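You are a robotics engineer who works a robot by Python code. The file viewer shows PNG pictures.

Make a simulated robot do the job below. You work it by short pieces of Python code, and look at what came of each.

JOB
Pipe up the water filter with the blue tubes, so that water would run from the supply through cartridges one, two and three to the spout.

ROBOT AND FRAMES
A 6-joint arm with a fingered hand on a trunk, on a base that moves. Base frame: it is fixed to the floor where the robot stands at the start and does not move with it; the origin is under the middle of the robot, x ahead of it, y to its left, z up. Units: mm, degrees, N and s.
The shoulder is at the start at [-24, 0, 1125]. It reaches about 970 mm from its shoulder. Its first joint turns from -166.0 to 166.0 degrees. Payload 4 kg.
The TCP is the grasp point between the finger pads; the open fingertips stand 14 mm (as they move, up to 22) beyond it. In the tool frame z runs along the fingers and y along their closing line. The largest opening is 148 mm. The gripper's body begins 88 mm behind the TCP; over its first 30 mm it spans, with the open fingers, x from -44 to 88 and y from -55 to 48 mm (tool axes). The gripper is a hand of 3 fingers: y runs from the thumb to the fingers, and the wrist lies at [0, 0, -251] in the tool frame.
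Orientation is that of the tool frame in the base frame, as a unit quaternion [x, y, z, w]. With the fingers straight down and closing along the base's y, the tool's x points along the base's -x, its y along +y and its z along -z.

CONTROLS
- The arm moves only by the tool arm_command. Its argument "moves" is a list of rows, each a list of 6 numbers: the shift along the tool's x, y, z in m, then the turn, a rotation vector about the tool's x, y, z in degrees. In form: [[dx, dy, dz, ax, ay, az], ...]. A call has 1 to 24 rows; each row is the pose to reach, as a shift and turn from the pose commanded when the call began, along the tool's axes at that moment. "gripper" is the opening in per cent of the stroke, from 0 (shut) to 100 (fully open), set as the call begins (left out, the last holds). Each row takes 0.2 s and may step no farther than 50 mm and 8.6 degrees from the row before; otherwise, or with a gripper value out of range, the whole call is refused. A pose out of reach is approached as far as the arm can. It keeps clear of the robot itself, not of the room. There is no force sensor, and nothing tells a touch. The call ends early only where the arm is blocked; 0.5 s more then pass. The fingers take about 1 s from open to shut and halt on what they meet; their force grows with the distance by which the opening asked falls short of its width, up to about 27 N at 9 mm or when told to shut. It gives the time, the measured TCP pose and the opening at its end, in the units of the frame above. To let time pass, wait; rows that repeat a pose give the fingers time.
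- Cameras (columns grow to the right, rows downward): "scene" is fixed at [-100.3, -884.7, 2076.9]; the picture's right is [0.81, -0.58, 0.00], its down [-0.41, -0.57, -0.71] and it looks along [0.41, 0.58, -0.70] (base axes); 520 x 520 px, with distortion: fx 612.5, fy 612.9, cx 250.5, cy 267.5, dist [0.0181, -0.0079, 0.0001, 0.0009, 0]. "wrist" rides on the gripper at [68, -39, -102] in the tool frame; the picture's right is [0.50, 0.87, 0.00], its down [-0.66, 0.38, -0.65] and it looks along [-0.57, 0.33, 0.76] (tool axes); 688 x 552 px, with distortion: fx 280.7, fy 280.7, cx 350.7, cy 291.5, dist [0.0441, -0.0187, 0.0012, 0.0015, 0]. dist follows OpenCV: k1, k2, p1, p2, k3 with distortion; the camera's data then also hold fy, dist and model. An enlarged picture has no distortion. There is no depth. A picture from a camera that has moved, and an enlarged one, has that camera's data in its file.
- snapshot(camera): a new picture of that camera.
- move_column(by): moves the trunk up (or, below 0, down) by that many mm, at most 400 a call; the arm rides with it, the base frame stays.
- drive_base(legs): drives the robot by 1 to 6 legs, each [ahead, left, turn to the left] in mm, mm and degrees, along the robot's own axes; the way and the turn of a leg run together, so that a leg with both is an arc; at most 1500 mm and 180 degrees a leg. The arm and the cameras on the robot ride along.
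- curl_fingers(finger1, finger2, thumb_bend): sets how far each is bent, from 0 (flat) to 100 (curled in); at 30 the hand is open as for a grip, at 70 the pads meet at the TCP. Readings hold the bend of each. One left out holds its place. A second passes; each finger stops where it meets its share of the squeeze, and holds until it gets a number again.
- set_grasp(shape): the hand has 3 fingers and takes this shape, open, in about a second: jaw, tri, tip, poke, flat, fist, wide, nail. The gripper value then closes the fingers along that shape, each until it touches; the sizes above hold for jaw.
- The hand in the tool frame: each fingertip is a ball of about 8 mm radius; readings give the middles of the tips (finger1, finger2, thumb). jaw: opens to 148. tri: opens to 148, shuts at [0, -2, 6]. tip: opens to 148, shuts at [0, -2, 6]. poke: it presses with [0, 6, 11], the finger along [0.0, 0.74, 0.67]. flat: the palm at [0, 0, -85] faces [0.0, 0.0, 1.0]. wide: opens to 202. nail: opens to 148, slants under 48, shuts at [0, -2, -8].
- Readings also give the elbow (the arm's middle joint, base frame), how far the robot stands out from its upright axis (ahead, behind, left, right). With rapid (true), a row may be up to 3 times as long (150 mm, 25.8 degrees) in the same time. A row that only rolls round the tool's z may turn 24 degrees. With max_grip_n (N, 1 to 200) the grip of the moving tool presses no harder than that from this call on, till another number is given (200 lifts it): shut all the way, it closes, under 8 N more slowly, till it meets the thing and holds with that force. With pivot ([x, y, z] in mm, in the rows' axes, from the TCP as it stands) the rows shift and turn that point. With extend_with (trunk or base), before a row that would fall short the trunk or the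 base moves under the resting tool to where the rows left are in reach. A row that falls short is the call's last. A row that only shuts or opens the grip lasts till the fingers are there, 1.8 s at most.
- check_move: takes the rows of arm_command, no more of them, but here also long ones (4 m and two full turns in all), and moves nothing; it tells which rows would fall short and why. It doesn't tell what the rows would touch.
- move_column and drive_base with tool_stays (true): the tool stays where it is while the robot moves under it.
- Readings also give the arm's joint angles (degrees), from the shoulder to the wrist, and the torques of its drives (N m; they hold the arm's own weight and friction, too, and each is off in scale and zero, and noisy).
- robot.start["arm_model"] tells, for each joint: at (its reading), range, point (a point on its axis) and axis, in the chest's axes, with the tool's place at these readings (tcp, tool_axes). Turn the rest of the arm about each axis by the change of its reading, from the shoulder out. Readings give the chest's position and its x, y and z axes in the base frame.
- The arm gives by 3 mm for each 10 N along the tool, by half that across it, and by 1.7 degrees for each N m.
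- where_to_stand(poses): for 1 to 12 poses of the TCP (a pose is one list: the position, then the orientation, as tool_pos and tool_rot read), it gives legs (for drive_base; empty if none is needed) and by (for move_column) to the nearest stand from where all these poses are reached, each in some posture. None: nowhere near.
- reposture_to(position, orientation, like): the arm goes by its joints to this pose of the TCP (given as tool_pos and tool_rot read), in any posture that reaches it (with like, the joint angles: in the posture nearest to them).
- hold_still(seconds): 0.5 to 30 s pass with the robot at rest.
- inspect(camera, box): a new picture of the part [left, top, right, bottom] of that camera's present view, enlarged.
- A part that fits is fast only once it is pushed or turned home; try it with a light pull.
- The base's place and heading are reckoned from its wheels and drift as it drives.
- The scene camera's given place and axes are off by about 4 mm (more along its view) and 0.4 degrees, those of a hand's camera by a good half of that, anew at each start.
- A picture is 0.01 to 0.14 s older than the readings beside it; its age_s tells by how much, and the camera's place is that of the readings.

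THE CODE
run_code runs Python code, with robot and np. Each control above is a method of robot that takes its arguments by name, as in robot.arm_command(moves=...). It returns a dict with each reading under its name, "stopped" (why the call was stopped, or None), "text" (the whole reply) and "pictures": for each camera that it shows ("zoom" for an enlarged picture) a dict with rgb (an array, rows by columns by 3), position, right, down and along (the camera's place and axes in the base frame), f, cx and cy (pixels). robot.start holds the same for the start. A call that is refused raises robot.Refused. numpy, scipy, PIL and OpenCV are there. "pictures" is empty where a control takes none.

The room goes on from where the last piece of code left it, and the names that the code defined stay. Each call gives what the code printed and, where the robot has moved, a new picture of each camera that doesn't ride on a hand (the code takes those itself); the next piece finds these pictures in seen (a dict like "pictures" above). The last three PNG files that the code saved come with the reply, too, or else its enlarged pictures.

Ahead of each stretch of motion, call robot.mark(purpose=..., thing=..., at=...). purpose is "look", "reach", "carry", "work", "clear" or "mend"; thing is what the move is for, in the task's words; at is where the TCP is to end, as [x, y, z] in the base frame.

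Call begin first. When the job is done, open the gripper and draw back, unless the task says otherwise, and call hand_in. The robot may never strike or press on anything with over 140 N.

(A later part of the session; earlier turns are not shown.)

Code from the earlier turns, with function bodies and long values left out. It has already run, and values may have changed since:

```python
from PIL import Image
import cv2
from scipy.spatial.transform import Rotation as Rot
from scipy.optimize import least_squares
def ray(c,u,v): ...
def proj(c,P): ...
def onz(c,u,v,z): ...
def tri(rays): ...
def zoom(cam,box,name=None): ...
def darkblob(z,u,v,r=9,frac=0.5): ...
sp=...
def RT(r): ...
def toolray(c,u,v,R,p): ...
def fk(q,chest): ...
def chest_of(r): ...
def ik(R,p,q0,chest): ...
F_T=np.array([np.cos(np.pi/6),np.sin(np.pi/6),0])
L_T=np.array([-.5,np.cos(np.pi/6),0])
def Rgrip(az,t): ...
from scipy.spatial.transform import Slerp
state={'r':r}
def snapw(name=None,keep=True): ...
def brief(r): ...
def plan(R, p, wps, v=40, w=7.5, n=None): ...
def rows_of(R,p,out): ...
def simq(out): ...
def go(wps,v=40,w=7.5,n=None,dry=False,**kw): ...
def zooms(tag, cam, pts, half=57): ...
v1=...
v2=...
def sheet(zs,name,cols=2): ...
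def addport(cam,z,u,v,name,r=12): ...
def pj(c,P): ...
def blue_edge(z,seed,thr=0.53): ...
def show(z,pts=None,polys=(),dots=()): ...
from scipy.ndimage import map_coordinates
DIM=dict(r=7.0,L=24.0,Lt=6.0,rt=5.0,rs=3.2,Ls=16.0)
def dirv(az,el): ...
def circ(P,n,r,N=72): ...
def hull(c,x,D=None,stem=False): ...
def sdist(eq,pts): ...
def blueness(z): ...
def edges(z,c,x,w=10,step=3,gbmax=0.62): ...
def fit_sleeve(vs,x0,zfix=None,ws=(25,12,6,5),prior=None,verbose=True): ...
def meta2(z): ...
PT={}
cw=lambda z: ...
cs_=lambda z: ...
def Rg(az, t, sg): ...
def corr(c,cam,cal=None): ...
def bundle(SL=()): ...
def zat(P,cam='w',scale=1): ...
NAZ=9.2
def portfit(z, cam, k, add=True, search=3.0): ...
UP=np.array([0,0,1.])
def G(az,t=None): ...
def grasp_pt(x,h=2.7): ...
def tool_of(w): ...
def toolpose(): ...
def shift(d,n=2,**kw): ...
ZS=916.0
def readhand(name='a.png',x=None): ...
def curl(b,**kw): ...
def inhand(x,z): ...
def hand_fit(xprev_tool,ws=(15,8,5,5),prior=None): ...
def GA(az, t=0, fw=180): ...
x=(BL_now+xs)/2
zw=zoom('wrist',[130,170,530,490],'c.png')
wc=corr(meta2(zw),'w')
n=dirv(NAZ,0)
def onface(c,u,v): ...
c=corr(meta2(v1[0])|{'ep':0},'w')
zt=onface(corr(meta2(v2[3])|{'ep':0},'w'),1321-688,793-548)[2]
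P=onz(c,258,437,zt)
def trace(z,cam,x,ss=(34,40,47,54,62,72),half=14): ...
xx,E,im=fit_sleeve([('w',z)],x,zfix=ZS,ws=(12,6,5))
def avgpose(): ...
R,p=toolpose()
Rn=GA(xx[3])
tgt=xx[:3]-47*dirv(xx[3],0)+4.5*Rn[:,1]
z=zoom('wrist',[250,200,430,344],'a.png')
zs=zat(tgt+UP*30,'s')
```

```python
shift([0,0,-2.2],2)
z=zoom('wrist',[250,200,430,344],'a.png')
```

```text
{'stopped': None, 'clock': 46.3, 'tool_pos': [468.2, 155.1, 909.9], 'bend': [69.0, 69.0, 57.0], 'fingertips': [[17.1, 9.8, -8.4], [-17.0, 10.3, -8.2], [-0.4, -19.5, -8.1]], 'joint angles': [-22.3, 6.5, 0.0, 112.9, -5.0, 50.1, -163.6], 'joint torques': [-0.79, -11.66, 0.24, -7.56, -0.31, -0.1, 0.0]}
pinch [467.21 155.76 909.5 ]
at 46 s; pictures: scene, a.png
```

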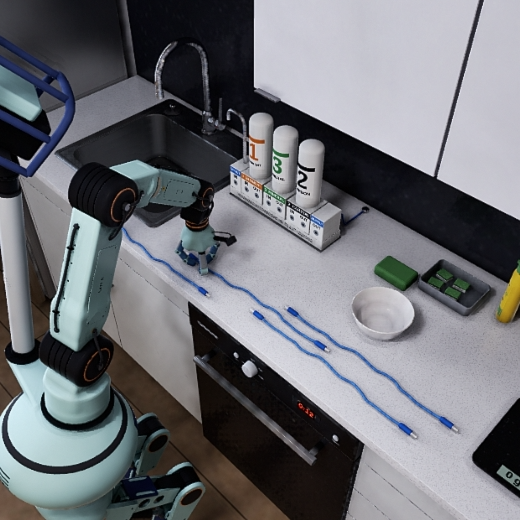

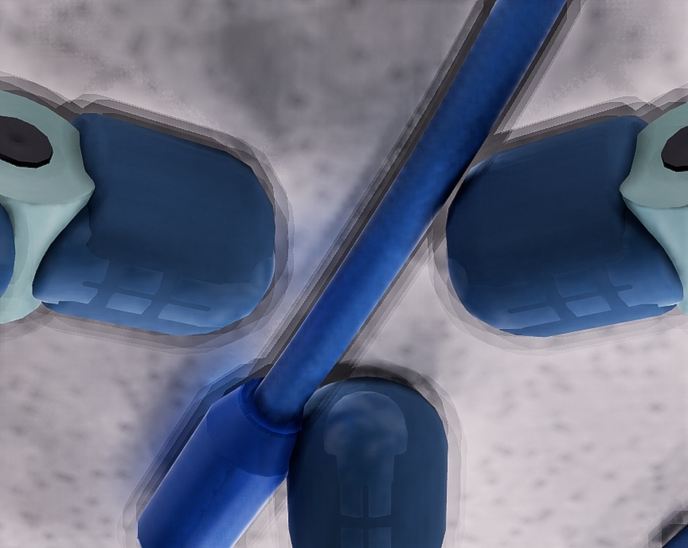

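```python
def grip(g,**kw):
    r=robot.arm_command(moves=[[0,0,0,0,0,0]],gripper=g,**kw);state['r']=r;brief(r);print('opening',r['opening']);return r
grip(0,max_grip_n=5)
z=zoom('wrist',[250,200,430,344],'a.png');zs=zat(tgt+UP*30,'s');Image.fromarray(zs['rgb']).save('b.png')
```

```text
{'stopped': None, 'clock': 47.6, 'tool_pos': [467.2, 154.6, 911.1], 'bend': [73.0, 73.0, 62.0], 'fingertips': [[9.1, 5.4, -7.0], [-7.9, 5.6, -7.3], [0.2, -10.7, -7.2]], 'joint angles': [-22.3, 6.4, 0.0, 112.8, -5.1, 50.3, -163.6], 'joint torques': [-0.84, -9.96, 0.22, -6.76, -0.18, -0.14, 0.0]}
opening 1.7
at 48 s; pictures: scene, a.png, b.png
```

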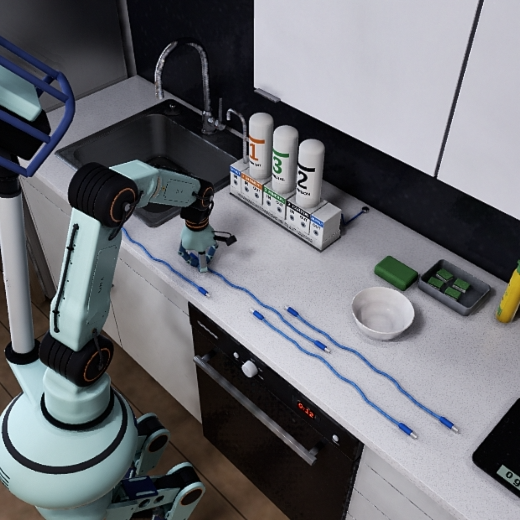

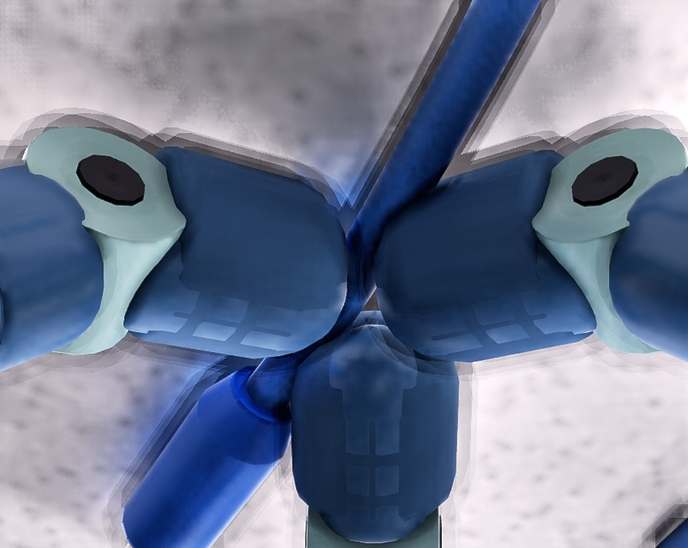

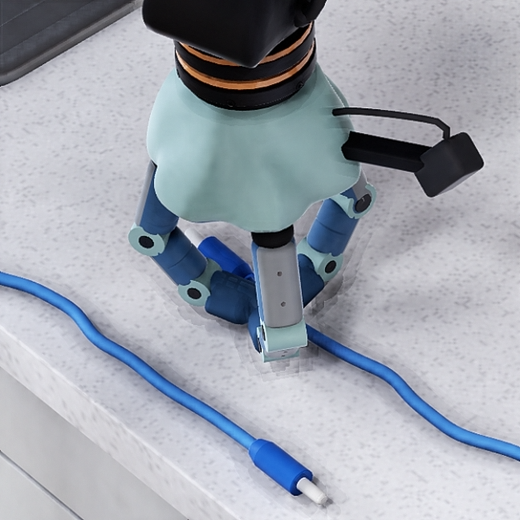

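```python
shift([0,0,16],2)
z=zoom('wrist',[250,200,430,344],'a.png');zs=zat(tgt+UP*30,'s');Image.fromarray(zs['rgb']).save('b.png')
```

```text
{'stopped': None, 'clock': 48.8, 'tool_pos': [468.7, 155.6, 927.4], 'bend': [73.0, 74.0, 62.0], 'fingertips': [[8.4, 6.4, -6.9], [-6.9, 6.4, -7.1], [0.2, -10.7, -7.2]], 'joint angles': [-22.5, 5.2, 0.0, 111.7, -4.9, 52.7, -163.7], 'joint torques': [-1.06, -11.37, 0.45, -8.79, -0.09, 0.04, -0.08]}
pinch [466.94 156.48 925.6 ]
at 49 s; pictures: scene, a.png, b.png
```

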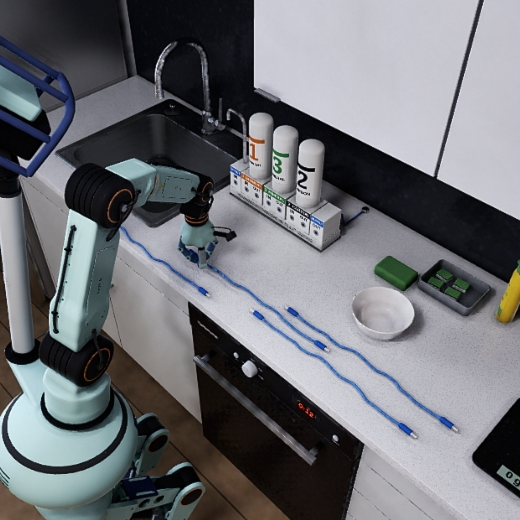

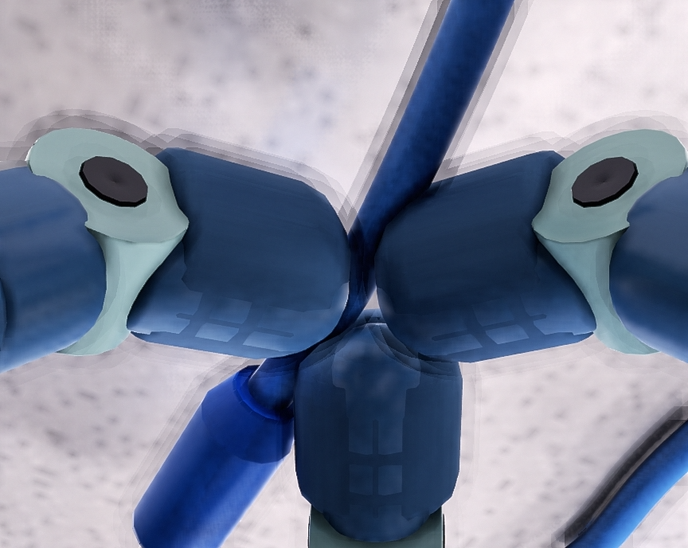

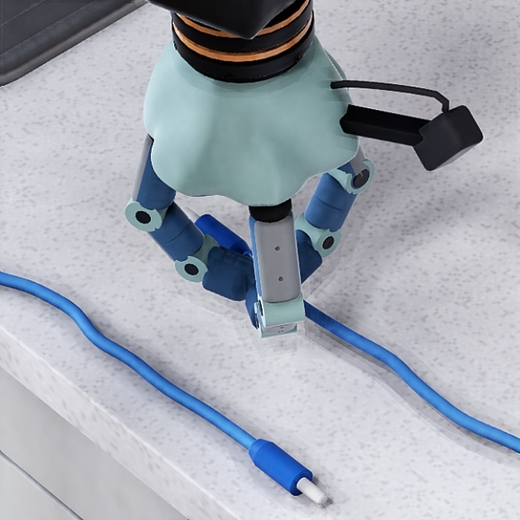

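```python
def x_from_tool(H,R,p):
    P=R@H[0]+p;n=R@H[1];return np.r_[P,np.degrees(np.arctan2(n[1],n[0])),np.degrees(np.arcsin(n[2]))]
def hand_fit(H,ws=(25,12,6,5),scene=True,name='a.png',pw=.3):
    R,p=toolpose();x0=x_from_tool(H,R,p);c0=x0[:3]-8*dirv(x0[3],x0[4])
    vs=[('w',zat(c0))]
    if scene: vs.append(('s',zat(c0,'s')))
    xf,E,im=fit_sleeve(vs[:1],x0,ws=ws,prior=lambda y:(y-x0)*pw)
    H2=(R.T@(xf[:3]-p),R.T@dirv(xf[3],xf[4]))
    print('in hand: front',H2[0],'tip',H2[0]+DIM['Ls']*H2[1],'yaw',np.degrees(np.arctan2(H2[1][1],H2[1][0]))%360,'droop',np.degrees(np.arcsin(H2[1][2])))
    if scene:
        c=corr(meta2(vs[1][1]),'s');im.append(show(vs[1][1],None,[hull(c,xf)[0],hull(c,xf,stem=True)[0]]))
    sheet(im,name);return xf,H2,vs
H=(np.array([-47,-5,-4.]),np.array([-1,-.05,0]))
xf,H,vs=hand_fit(H)
R,p=toolpose();zs=zat(p+UP*230,'s',1.2);c=corr(meta2(zs),'s')
Image.fromarray(show(zs,None,[pj(c,np.array([p+UP*251+50*dirv(a,0) for a in range(0,360,10)]))],pj(c,[p+UP*251]))).save('b.png')
```

```text
sleeve [463.83 204.61 930.33  98.35   3.95] [(184, 0.93, -0.07)]
in hand: front [-48.06  -4.36  -4.42] tip [-62.03  -4.49  -5.29] yaw 180.5341194950567 droop -3.5914148037172726
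at 49 s; pictures: a.png, b.png
```

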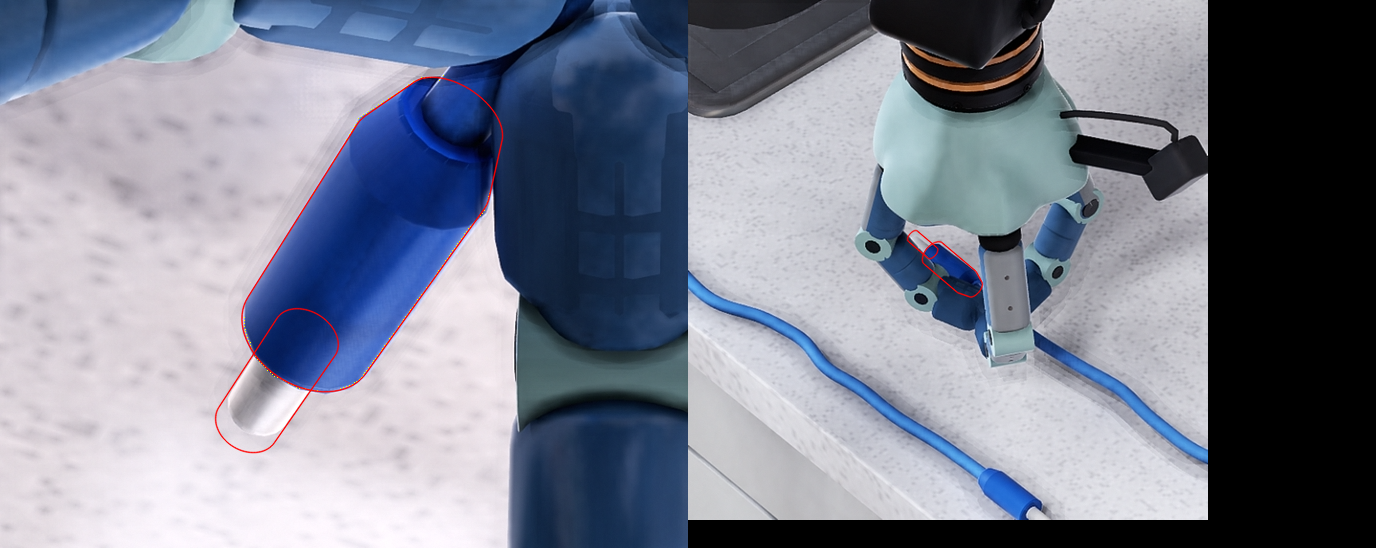

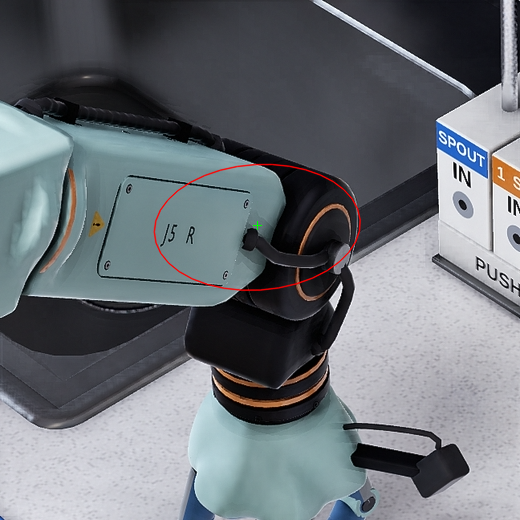

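```python
DIM['Ls']=13.0
r=robot.arm_command(moves=[[0,0,-.004,0,0,0],[0,0,-.008,0,0,0],[0,0,-.012,0,0,0],[0,0,-.016,0,0,0],[0,0,-.02,0,0,0]],gripper=0,max_grip_n=15);state['r']=r;brief(r);print(r['opening'])
z=zoom('wrist',[250,220,430,364],'b.png')
xf,H,vs=hand_fit(H,ws=(40,25,12,6,5))
```

```text
{'stopped': None, 'clock': 50.2, 'tool_pos': [466.9, 154.7, 948.1], 'bend': [73.0, 74.0, 63.0], 'fingertips': [[7.8, 6.7, -7.0], [-5.7, 5.9, -8.6], [0.2, -9.7, -6.9]], 'joint angles': [-22.8, 3.5, 0.0, 110.1, -4.8, 55.9, -163.7], 'joint torques': [-1.0, -10.82, 0.29, -8.57, -0.17, -0.04, -0.06]}
1.0
sleeve [460.71 202.51 951.65  99.41   3.91] [(170, 0.7, -0.07)]
in hand: front [-47.44  -3.89  -5.07] tip [-60.42  -3.79  -5.87] yaw 179.55093582686573 droop -3.51280920073391
at 50 s; pictures: scene, b.png, a.png
```

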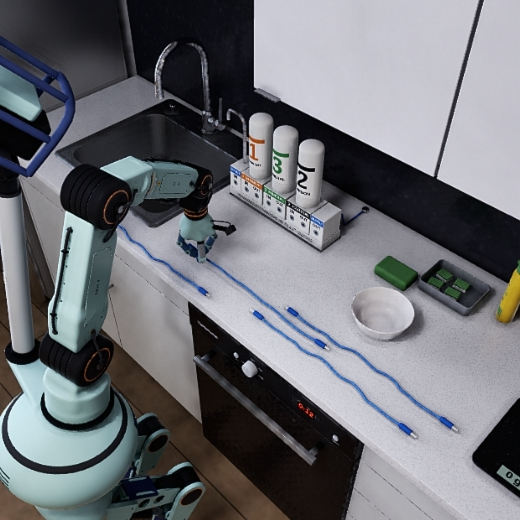

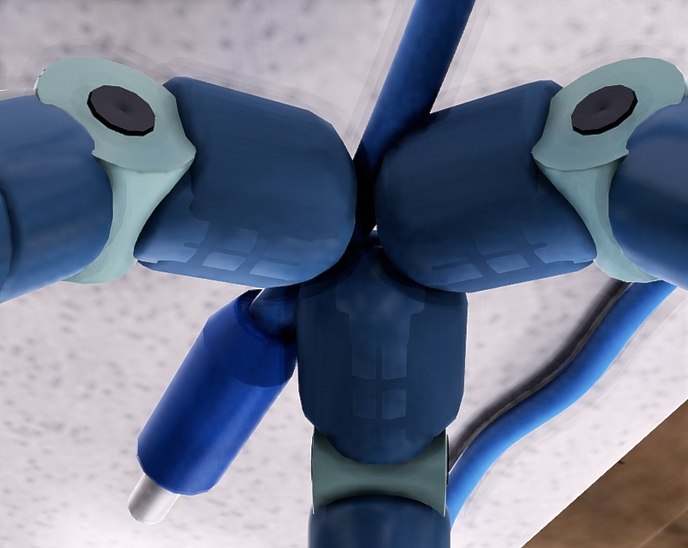

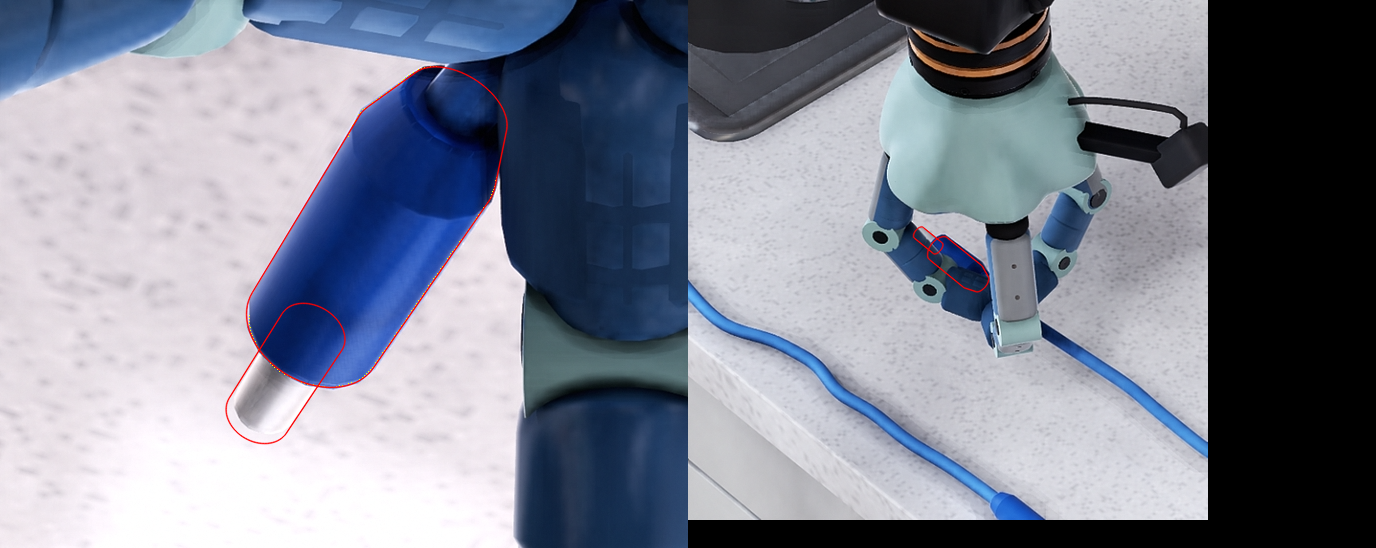

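```python
zw=zoom('wrist',[440,215,555,307],'a.png');zw2=zoom('wrist',[125,215,240,307],'b.png')
def axle(z,u,v):
    u,v=darkblob(z,u,v,10);return u,v
R,p=tool_of(zw)
for zz in (zw,zw2):
    g=zz['rgb'].max(2);n_,lab,st,cen=cv2.connectedComponentsWithStats(((zz['rgb'][...,2].astype(int)-zz['rgb'][...,0]<18)&(g<75)).astype(np.uint8));k=1+np.argmax(st[1:,4]);u,v=cen[k]
    o,d=toolray(corr(meta2(zz),'w'),u,v,R,p)
    if zz is zw: P=o+d*(-10-o@L_T)/(d@L_T);print('f1',u,v,P@F_T,P[2])
    else: print('thumb',u,v,o+d*(10-o[0])/d[0])
```

```text
f1 329.7135591191958 325.418262326472 52.34481686582454 -41.2517499798572
thumb 376.28996544672447 310.30279952048517 [ 10.   -53.33 -40.7 ]
at 50 s; pictures: a.png, b.png
```

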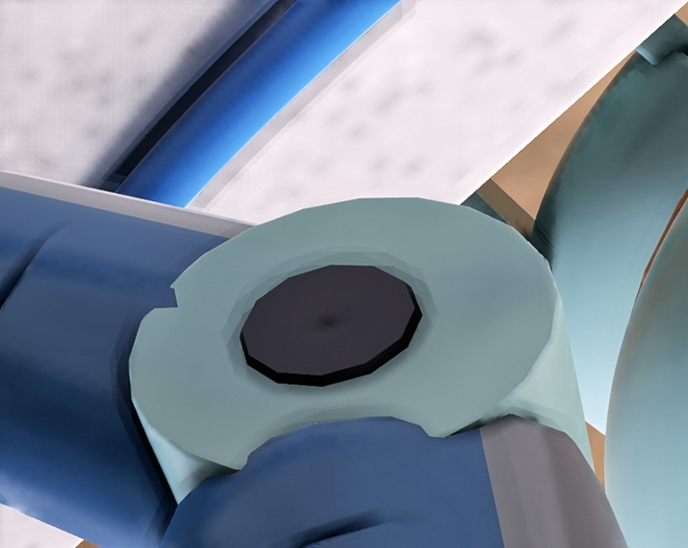

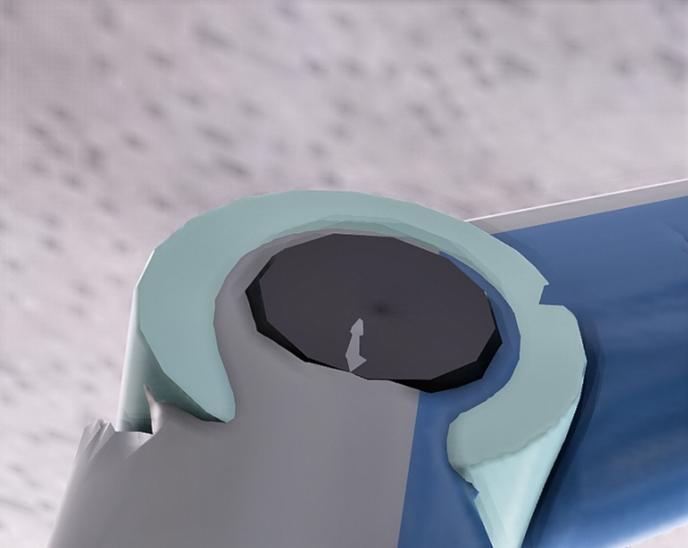

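```python
robot.mark(purpose='mend',thing='blue tube',at=[469,140,910])
def rows(L,**kw):   # L: world offsets from the commanded pose
    R,p=toolpose();r=robot.arm_command(moves=[[*map(float,R.T@np.array(d,float)/1000),0,0,0] for d in L],**kw);state['r']=r;brief(r);print('opening',r['opening']);return r
rows([[0,0,-8],[0,0,-20],[0,0,-30],[0,0,-34]])
n=dirv(99,0)
rows([[0,0,-34+34],[0,0,0],-n*5,-n*12,-n*15.5+[0,0,-1],-n*15.5+[0,0,-2]],gripper=15)
z=zat(np.array([466,175,916.]),scale=1.8);xx,E,im=fit_sleeve([('w',z)],[463,202,916,99,0],zfix=ZS,ws=(25,12,6,5))
R,p=toolpose();print('front in tool',R.T@(xx[:3]-p),trace(z,'w',xx,ss=(34,40,47,54,62,72,85)));sheet(im,'a.png',1)
```

```text
{'stopped': None, 'clock': 51.6, 'tool_pos': [467.4, 154.4, 911.5], 'bend': [73.0, 74.0, 63.0], 'fingertips': [[7.8, 6.7, -7.0], [-5.7, 5.9, -8.6], [0.2, -9.7, -6.9]], 'joint angles': [-22.5, 6.3, 0.0, 112.9, -5.1, 50.4, -163.5], 'joint torques': [-0.34, -11.6, 0.33, -7.46, -0.22, -0.16, -0.07]}
opening 1.0
{'stopped': None, 'clock': 53.7, 'tool_pos': [471.0, 139.1, 910.9], 'bend': [69.0, 69.0, 57.0], 'fingertips': [[17.4, 10.2, -7.5], [-17.1, 9.8, -8.1], [-0.7, -18.3, -8.8]], 'joint angles': [-20.2, 6.1, 0.0, 113.1, -4.5, 50.2, -166.1], 'joint torques': [-0.88, -11.15, 0.14, -7.67, -0.29, -0.11, 0.0]}
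opening 22.8
sleeve [461.77 204.03 916.   100.91   0.02] [(64, 0.83, 0.08)]
front in tool [-64.35  -1.86  -4.28] [(34, np.float64(10.7), np.float64(6.3)), (40, np.float64(0.3), np.float64(5.8)), (54, np.float64(0.4), np.float64(6.0)), (62, np.float64(-0.2), np.float64(6.7)), (72, np.float64(-0.2), np.float64(5.8)), (85, np.float64(9.5), np.float64(8.3))]
at 54 s; pictures: scene, a.png
```

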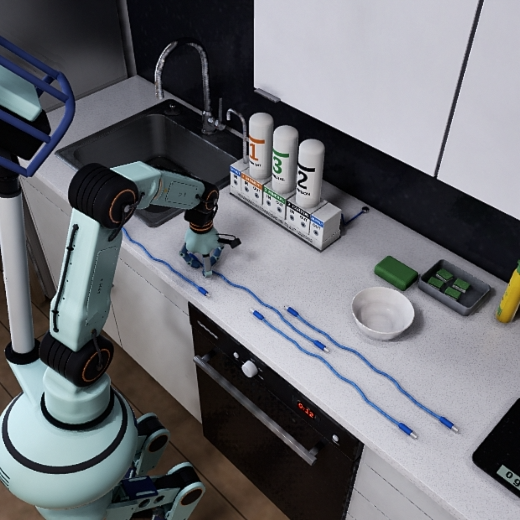

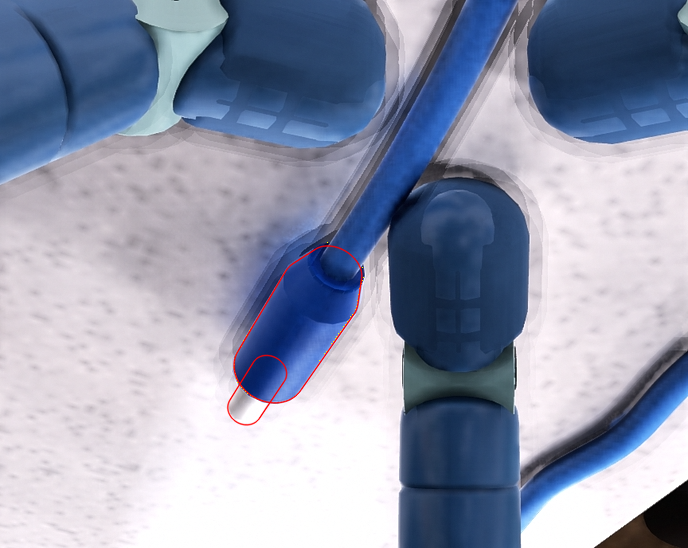

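```python
grip(0,max_grip_n=5)
robot.mark(purpose='carry',thing='blue tube',at=[672,200,961])
rows([[0,0,8],[0,0,16],[0,0,24]])
H=(np.array([-64.3,-4,-4.3]),np.array([-1,0,0.]))
z=zoom('wrist',[250,220,430,364],'b.png')
xf,H,vs=hand_fit(H,ws=(40,25,12,6,5))
```

```text
{'stopped': None, 'clock': 55.0, 'tool_pos': [471.7, 140.3, 912.3], 'bend': [73.0, 73.0, 62.0], 'fingertips': [[7.8, 5.0, -6.1], [-7.7, 3.1, -5.9], [0.0, -10.9, -5.9]], 'joint angles': [-20.2, 6.0, 0.0, 113.1, -4.5, 50.3, -166.0], 'joint torques': [-0.61, -10.5, 0.07, -6.43, -0.07, -0.2, -0.02]}
opening 0.4
{'stopped': None, 'clock': 56.4, 'tool_pos': [469.6, 138.9, 935.4], 'bend': [74.0, 73.0, 63.0], 'fingertips': [[7.1, 5.0, -6.5], [-7.7, 5.4, -7.1], [-0.9, -8.5, -6.7]], 'joint angles': [-20.3, 3.9, 0.0, 111.6, -4.3, 53.8, -166.3], 'joint torques': [-0.83, -10.61, 0.62, -8.5, -0.18, 0.04, -0.01]}
opening 0.0
sleeve [461.63 204.13 939.46  99.02   0.3 ] []
in hand: front [-64.3  -4.   -4.3] tip [-77.3  -4.   -4.3] yaw 180.0 droop -1.0209784749212864e-16
at 57 s; pictures: scene, b.png, a.png
```

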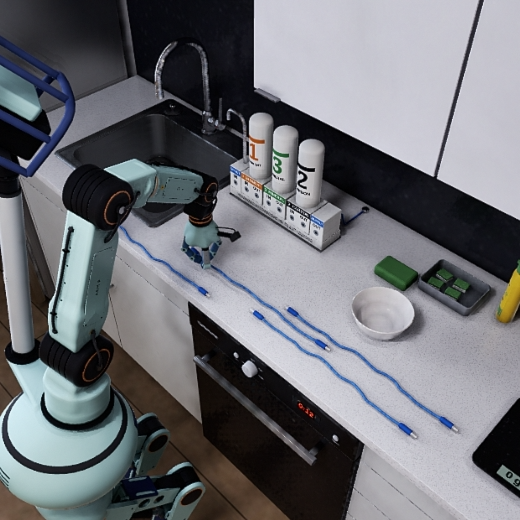

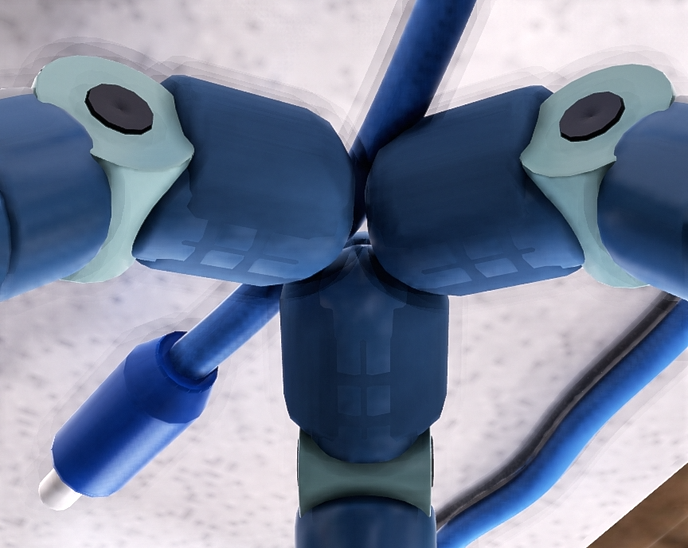

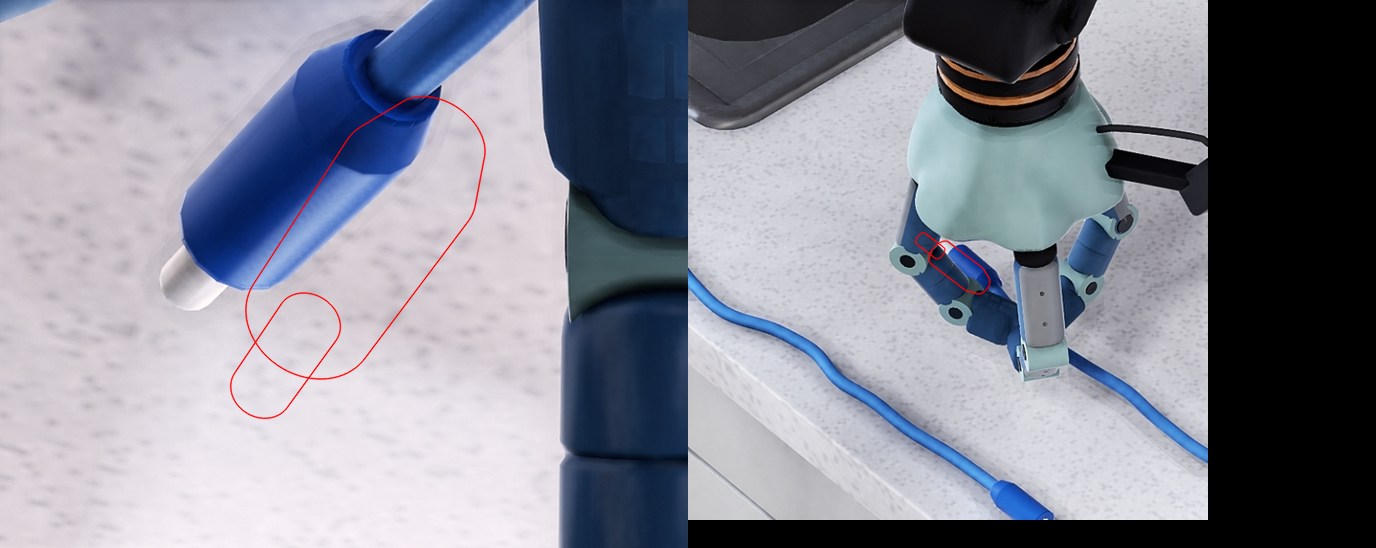

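```python
def coarse(z,c,cands):
    bl=blueness(z);im=z['rgb'].astype(np.float32);m=((bl>.5)&(z['gb']<.55)).astype(np.float32);s=4
    m=cv2.resize(m,None,fx=1/s,fy=1/s,interpolation=cv2.INTER_AREA);best=[]
    for x in cands:
        M=np.zeros(m.shape,np.uint8);P=x[:3];n=dirv(x[3],x[4])
        X=np.r_[circ(P,n,6.4,12),circ(P-24*n,n,6.4,12),circ(P-30*n,n,4.45,8)]
        cv2.fillConvexPoly(M,cv2.convexHull(np.round(pj(c,X)/s).astype(np.int32)),1)
        best.append((m*M).sum()/(M.sum()+m.sum()-(m*M).sum()+1))
    k=int(np.argmax(best));return cands[k],best[k]
def hand_search(H,scale=1.7):
    R,p=toolpose();x0=x_from_tool(H,R,p);z=zat(x0[:3]-12*dirv(x0[3],x0[4]),scale=scale);c=corr(meta2(z),'w');L0=np.linalg.norm(H[0]-[0,-3,-3]);cands=[]
    for yaw in range(170,216,3):
        for dr in range(-12,28,3):
            for dl in (-3,0,3):
                n=dirv(yaw,dr);cands.append(x_from_tool((np.array([0,-3,-3])+n*(L0+dl),n),R,p))
    x1,sc=coarse(z,c,cands);print('coarse',round(sc,2));return R.T@(x1[:3]-p),R.T@dirv(x1[3],x1[4])
H=hand_search(H);print(H)
xf,H,vs=hand_fit(H,ws=(40,25,12,6,5),pw=.1)
x2v,E,im=fit_sleeve(vs,xf,ws=(6,5));R,p=toolpose();print(R.T@(x2v[:3]-p));sheet(im,'b.png')
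```

```text
coarse 0.34
(array([-65.84, -12.25,   7.53]), array([-0.98, -0.14,  0.16]))
sleeve [470.09 204.9  932.62  92.11  -3.04] [(105, 0.92, 0.03)]
in hand: front [-63.69 -12.47   2.56] tip [-76.57 -14.03   3.31] yaw 186.91034566020875 droop 3.345078793979369
sleeve [470.27 204.32 932.97  92.37  -3.74] [(105, 0.8, -0.08), (56, 0.85, -0.21)]
[-63.09 -12.56   2.2 ]
at 57 s; pictures: a.png, b.png
```

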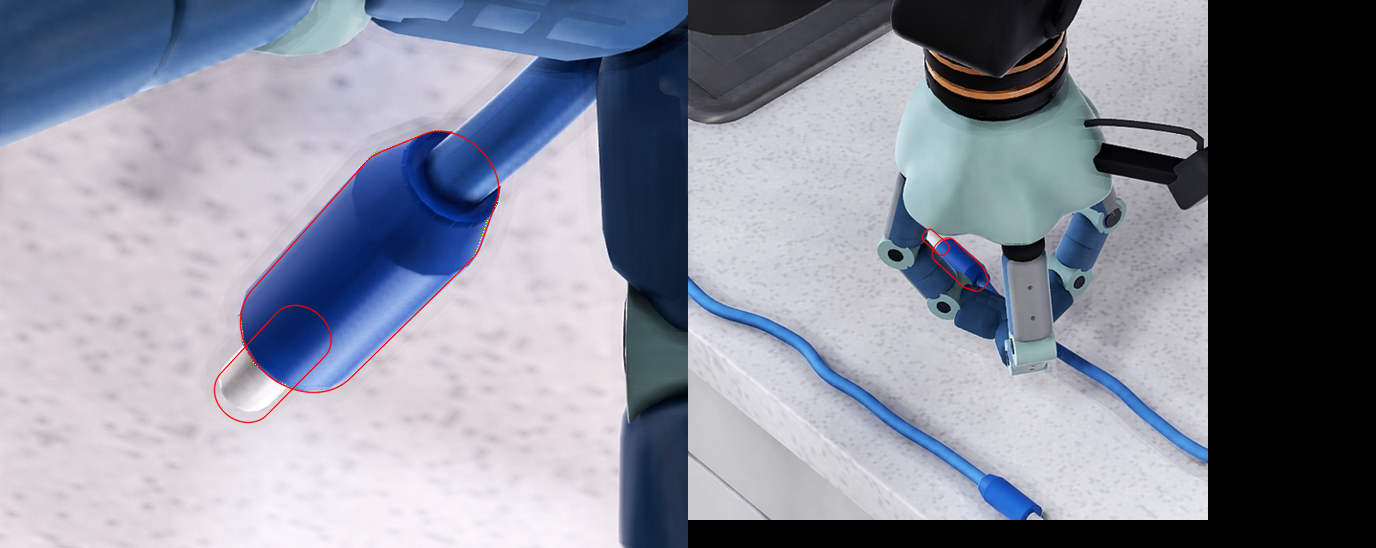

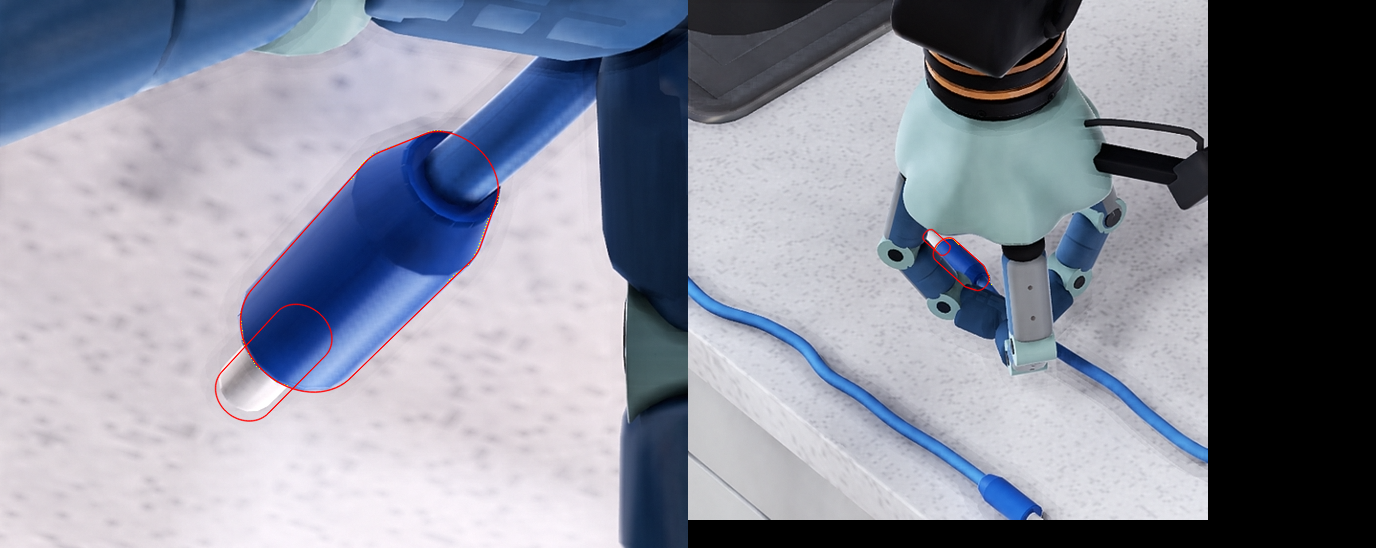

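```python
def pose_for(H,tip,az=NAZ,tmin=-1,tmax=10,R=None):
    yaw=np.degrees(np.arctan2(H[1][1],H[1][0]));dr=np.degrees(np.arcsin(H[1][2]))
    if R is None: R=GA(az,np.clip(dr,tmin,tmax),yaw)
    return R,np.array(tip)-R@(H[0]+DIM['Ls']*H[1])
NV=dirv(NAZ,0);LV=np.cross(UP,NV)
print(np.degrees(np.arctan2(*(PT['spout']-PT['supply'])[[1,0]]))-90)
Rt,pt=pose_for(H,PT['3in']-25*NV);R,p=toolpose();print(pt)
mid=(Slerp([0,1],Rot.from_matrix([R,Rt]))(.4).as_matrix(),p+(pt-p)*[.33,.5,0]+[0,0,36])
go([mid,(Rt,pt)],v=28,w=6.5,dry=True)
robot.mark(purpose='carry',thing='blue tube',at=list(map(float,pt)))
go([mid,(Rt,pt)],v=28,w=6.5,gripper=0,max_grip_n=15)
w=snapw('c.png')
H=hand_search(H)
xf,H,vs=hand_fit(H,ws=(40,25,12,6,5),pw=.1)
```

```text
9.292357604946233
[632.28 198.02 963.97]
15 rows; q min [ -22.    4.    0.   72.   -5.   55. -163.    0.] max [-21.  25.   0. 111.  -4.  69. -84.   0.] end [-21.  25.   0.  72.  -5.  69. -84.   0.]
every row is in reach
fingertips at the last pose, as now bent (base frame): [[626.0, 199.0, 970.0], [641.0, 203.0, 971.0], [637.0, 186.0, 971.0]]
{'stopped': None, 'clock': 60.1, 'tool_pos': [634.5, 198.2, 962.0], 'bend': [74.0, 74.0, 63.0], 'fingertips': [[7.1, 5.0, -6.5], [-8.5, 4.3, -7.0], [-0.9, -8.5, -6.7]], 'joint angles': [-20.9, 25.9, 0.0, 71.6, -5.0, 68.9, -83.6], 'joint torques': [-1.34, -17.86, 0.18, -8.98, -0.28, -0.13, -0.1]}
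pinch [634.42 197.94 962.93] rot err [-0.18  0.02 -0.25]
coarse 0.53
sleeve [701.19 193.18 963.08  -1.72   0.74] [(148, 1.0, 0.05)]
in hand: front [-62.83 -22.81   3.64] tip [-75.21 -26.73   4.22] yaw 197.5853628171405 droop 2.533069722261346
at 60 s; pictures: scene, c.png, a.png
```

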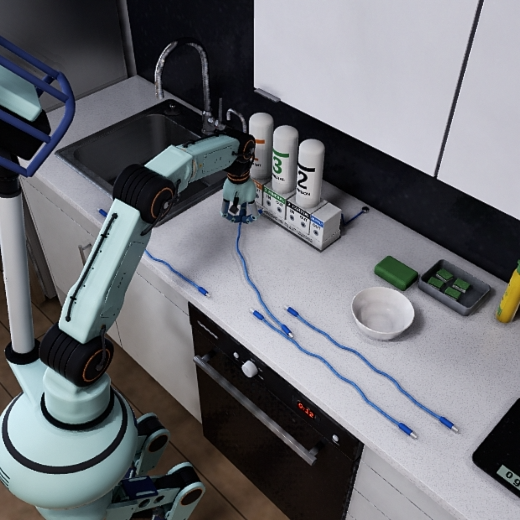

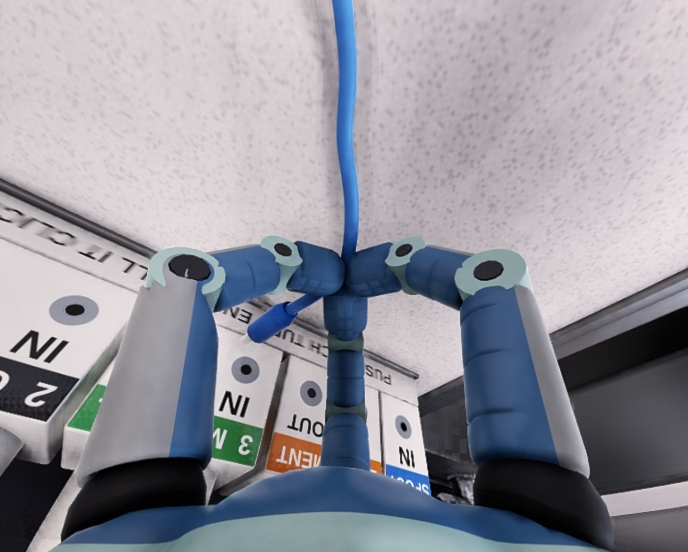

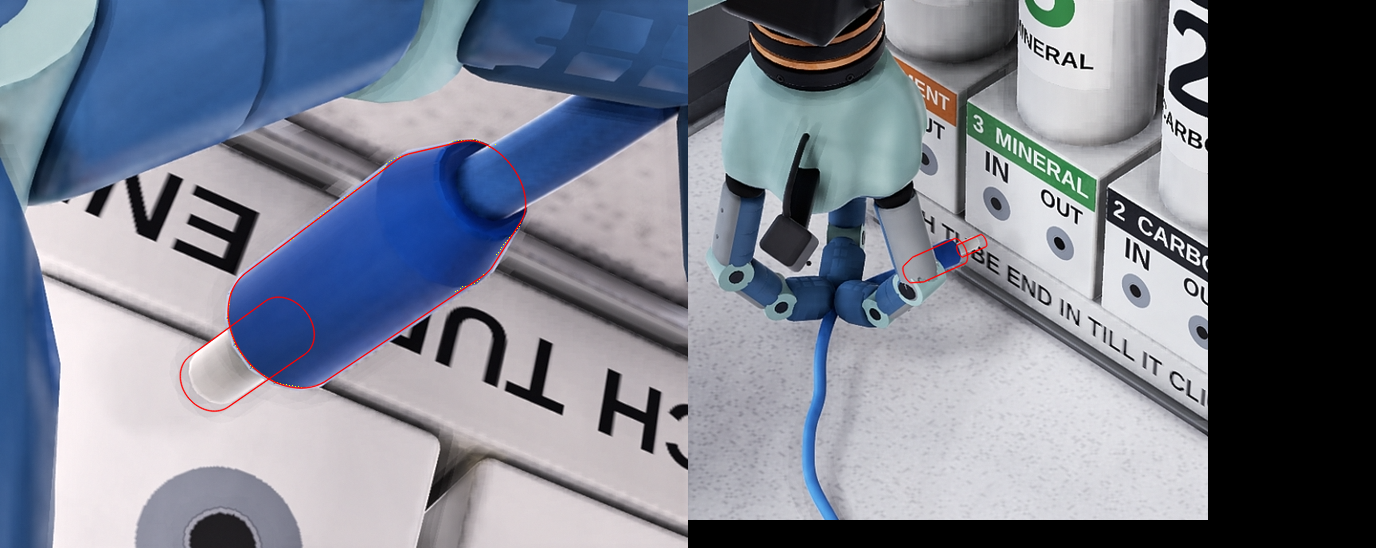

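```python
RR=[8.9]
def ring_edges(z,c,P,w=2.5):
    im=cv2.GaussianBlur(z['rgb'],(0,0),.7).astype(np.float32);g=im.mean(2);bl=blueness(z);H_,W_=g.shape;out=[]
    t=np.arange(RR[0]-w-.8,RR[0]+w+.81,.05)
    for a in np.linspace(0,2*np.pi,60,endpoint=False):
        L=pj(c,P+np.outer(t,np.cos(a)*LV+np.sin(a)*UP))
        if L.min()<1 or L[:,0].max()>W_-2 or L[:,1].max()>H_-2: continue
        pr=map_coordinates(g,[L[:,1],L[:,0]],order=1);b=map_coordinates(bl,[L[:,1],L[:,0]],order=1)
        d=pr[16:]-pr[:-16];k=int(np.argmax(d));lo,hi=pr[max(k-4,0)],pr[min(k+20,len(t)-1)]
        if not(.5<lo/hi<.86) or not(.02<b[max(k-4,0)]<.3) or b[min(k+20,len(t)-1)]>.12 or k==0 or k==len(d)-1: continue
        seg=pr[k:k+17];j=np.argmax(seg>(lo+hi)/2)
        if j==0: continue
        out.append(L[k+j-1]+(L[k+j]-L[k+j-1])*((lo+hi)/2-seg[j-1])/(seg[j]-seg[j-1]))
    return np.array(out).reshape(-1,2)
def ring_res(c,P,e):
    d=np.outer((e[:,0]-c['cx'])/c['f'],c['right'])+np.outer((e[:,1]-c['cy'])/c['f'],c['down'])+c['along']
    Q=c['position']+d*(((P-c['position'])@NV)/(d@NV))[:,None];return np.linalg.norm(Q-P,axis=1)-RR[0]
def ring_fit(z,c,k,verbose=False):
    # where the port appears to be, on the face plane
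    P=PT[k].copy()
    for w_ in (2.8,1.5,1.0):
        e=ring_edges(z,c,P,w_)
        if len(e)<14: return None
        s=least_squares(lambda y:ring_res(c,P+y[0]*LV+y[1]*UP,e),[0,0],loss='soft_l1',f_scale=.1);P=P+s.x[0]*LV+s.x[1]*UP
    res=ring_res(c,P,e);keep=np.abs(res)<.35
    if verbose: print(k,len(e),keep.sum(),'res',res[keep].mean().round(2),res[keep].std().round(2),'off',((P-PT[k])@LV).round(2),(P-PT[k])[2].round(2))
    if keep.sum()<14: return None
    return P,e[keep]
def moved(c,d):
    c=dict(c);c['position']=c['position']+d[:3]
    if len(d)>3:
        Rr=Rot.from_rotvec(np.radians(d[3:6])).as_matrix()
        for k in('right','down','along'): c[k]=Rr@c[k]
    return c
def local(k,H,ws=(20,10,6,5),name='a.png',verbose=False,scene=True):
    R,p=toolpose();x0=x_from_tool(H,R,p);c0=(x0[:3]-10*NV+PT[k])/2
    zw=zat(c0,scale=1.35);zs=zat(c0,'s');cw_,cs=corr(meta2(zw),'w'),corr(meta2(zs),'s')
    full=corr(meta2(robot.snapshot(camera='wrist')['pictures']['wrist']),'w');rings=[]
    for kk in sp:
        u,v=proj(full,PT[kk])[0]
        if (PT[kk]-full['position'])@full['along']<40 or not(20<u<668 and 20<v<470) or np.linalg.norm(PT[kk]-PT[k])>150: continue
        z=zw if kk==k else zat(PT[kk]);c=corr(meta2(z),'w');f=ring_fit(z,c,kk,verbose)
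        if f: rings.append((kk,c,f[1]))
    offs=[f[0]-PT[kk] for kk in sp if np.linalg.norm(PT[kk]-PT[k])<100 for f in [ring_fit(zs,cs,kk,verbose)] if f]
    if offs: cs=moved(cs,-np.median(offs,0))
    x,E,_=fit_sleeve([('w',zw)],x0,ws=ws,prior=lambda y:(y-x0)*.1,verbose=False);ew=E[0];d=np.zeros(6);es=np.zeros((0,2))
    for it in range(3):
        def f(y):
            res=[sdist(hull(moved(cw_,y[5:]),y[:5])[1],ew)/max(1,np.sqrt(len(ew)/12))/.7,y[5:]/[1.2,1.2,1.2,.25,.25,.25]]
            res+=[ring_res(moved(c,y[5:]),PT[kk],e)/(.08 if kk==k else .2)/np.sqrt(len(e)/3) for kk,c,e in rings]
            if len(es)>5: res.append(sdist(hull(cs,y[:5])[1],es)/max(1,np.sqrt(len(es)/6))/.6)
            return np.concatenate(res)
        y=least_squares(f,np.r_[x,d],loss='soft_l1',f_scale=.5).x;x,d=y[:5],y[5:]
        if scene: es=edges(zs,cs,x,4,1.5,gbmax=.5)
        if len(es): es=es[np.abs(sdist(hull(cs,x)[1],es))<(3 if it==0 else 1.5)]
    cw2=moved(cw_,d);n=dirv(x[3],x[4]);tip=x[:3]+DIM['Ls']*n;e=tip-PT[k]
    Rt=Rot.from_rotvec(np.radians(d[3:])).as_matrix()@R;pt=cw2['position']+Rot.from_rotvec(np.radians(d[3:])).as_matrix()@(p-cw_['position'])
    H2=(Rt.T@(x[:3]-pt),Rt.T@n)
    print(k,'tip (in,left,up)',np.array([e@NV,e@LV,e[2]]),'front gap %.1f'%((PT[k]-x[:3])@NV),'yaw %.1f el %.1f'%(x[3]-NAZ,x[4]),'| cam',d[:3],'rings',[r[0] for r in rings],'edges',len(ew),len(es))
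    print('  in hand',H2[0],'yaw %.1f droop %.1f'%(np.degrees(np.arctan2(H2[1][1],H2[1][0]))%360,np.degrees(np.arcsin(H2[1][2]))),' TCP to face %.1f'%((PT[k]-pt)@NV))
    ims=[show(z,ee,[hull(c,x)[0],hull(c,x,stem=True)[0],pj(c,circ(PT[k],NV,RR[0])),pj(c,circ(PT[k],NV,3.5))]) for z,c,ee in((zw,cw2,ew),(zs,cs,es))]
    sheet(ims+[zw,zs],name);return dict(x=x,H=H2,R=Rt,p=pt,tip=tip,e=np.array([e@NV,e@LV,e[2]]),zw=zw,zs=zs)
M=local('3in',H,verbose=True)
```

```text
spout 60 60 res 0.18 0.04 off -2.11 0.74
1out 60 60 res 0.18 0.03 off -2.06 1.06
3in 60 60 res 0.17 0.03 off -1.98 1.25
2in 60 60 res 0.14 0.04 off -1.8 1.62
1out 37 36 res 0.05 0.11 off -0.76 0.22
3in 60 55 res 0.13 0.07 off -0.48 0.21
3out 60 60 res 0.15 0.09 off -0.46 0.22
2in 60 60 res 0.14 0.06 off -0.46 0.21
3in tip (in,left,up) [-23.32 -11.34  -2.84] front gap 36.1 yaw -10.6 el -0.1 | cam [-0.1   2.15 -0.08] rings ['spout', '1out', '3in', '2in'] edges 166 23
  in hand [-62.56 -22.75   3.47] yaw 197.1 droop 3.0  TCP to face 100.9
at 60 s; pictures: a.png
```

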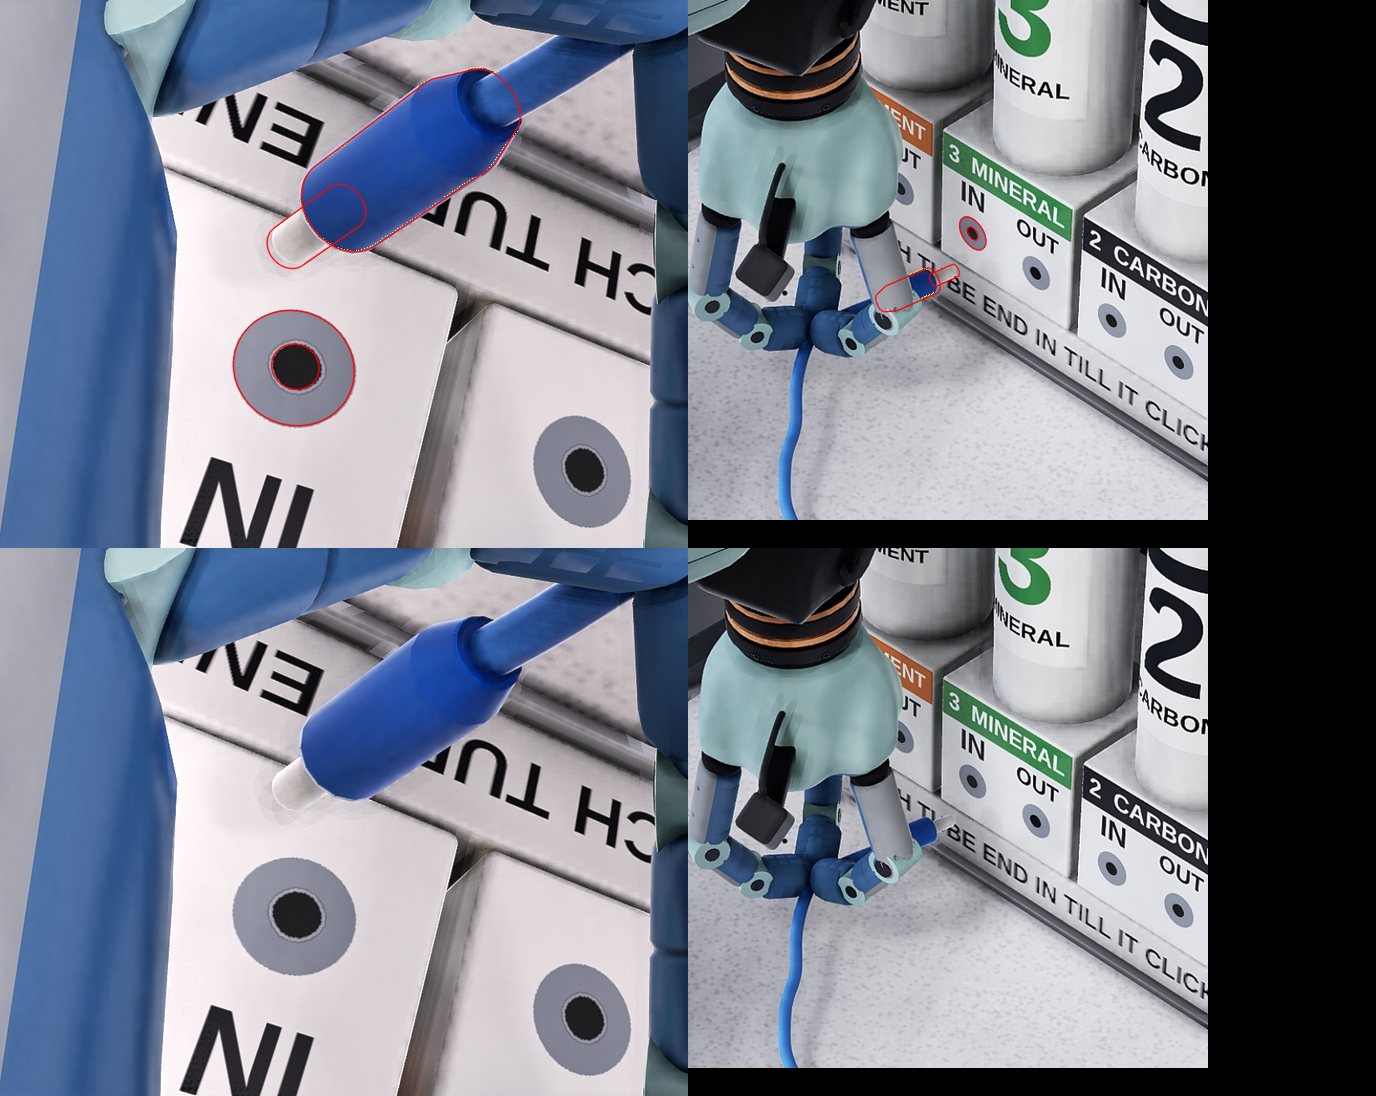

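```python
RR[0]=9.05
def relgo(M,wps,v=12,w=5,n=None,**kw):
    out=plan(M['R'],M['p'],wps,v,w,n)
    r=robot.arm_command(moves=rows_of(M['R'],M['p'],out),**kw);state['r']=r;brief(r);return r
M=local('3in',M['H'])
relgo(M,[pose_for(M['H'],PT['3in']-5*NV,az=NAZ+1)])
M=local('3in',M['H'],ws=(40,20,10,6,5))
```

```text
3in tip (in,left,up) [-23.29 -11.41  -2.77] front gap 36.1 yaw -10.6 el -0.2 | cam [0.22 2.06 0.63] rings ['spout', '1out', '3in', '2in'] edges 165 23
  in hand [-62.7  -22.75   3.56] yaw 197.2 droop 2.9  TCP to face 101.0
{'stopped': None, 'clock': 61.6, 'tool_pos': [652.0, 195.3, 966.5], 'bend': [74.0, 74.0, 63.0], 'fingertips': [[7.1, 5.0, -6.5], [-8.5, 4.3, -7.0], [-0.9, -8.5, -6.7]], 'joint angles': [-20.1, 28.5, 0.0, 66.5, -4.9, 71.2, -96.4], 'joint torques': [-1.2, -17.94, 0.15, -9.18, -0.3, -0.08, -0.03]}
3in tip (in,left,up) [-5.52 -2.07  4.42] front gap 18.5 yaw -0.1 el 3.0 | cam [ 0.44  2.06 -0.44] rings ['spout', '1out', '3in', '2in'] edges 165 14
  in hand [-61.77 -23.96   0.05] yaw 198.3 droop 0.0  TCP to face 84.6
at 62 s; pictures: scene, a.png
```

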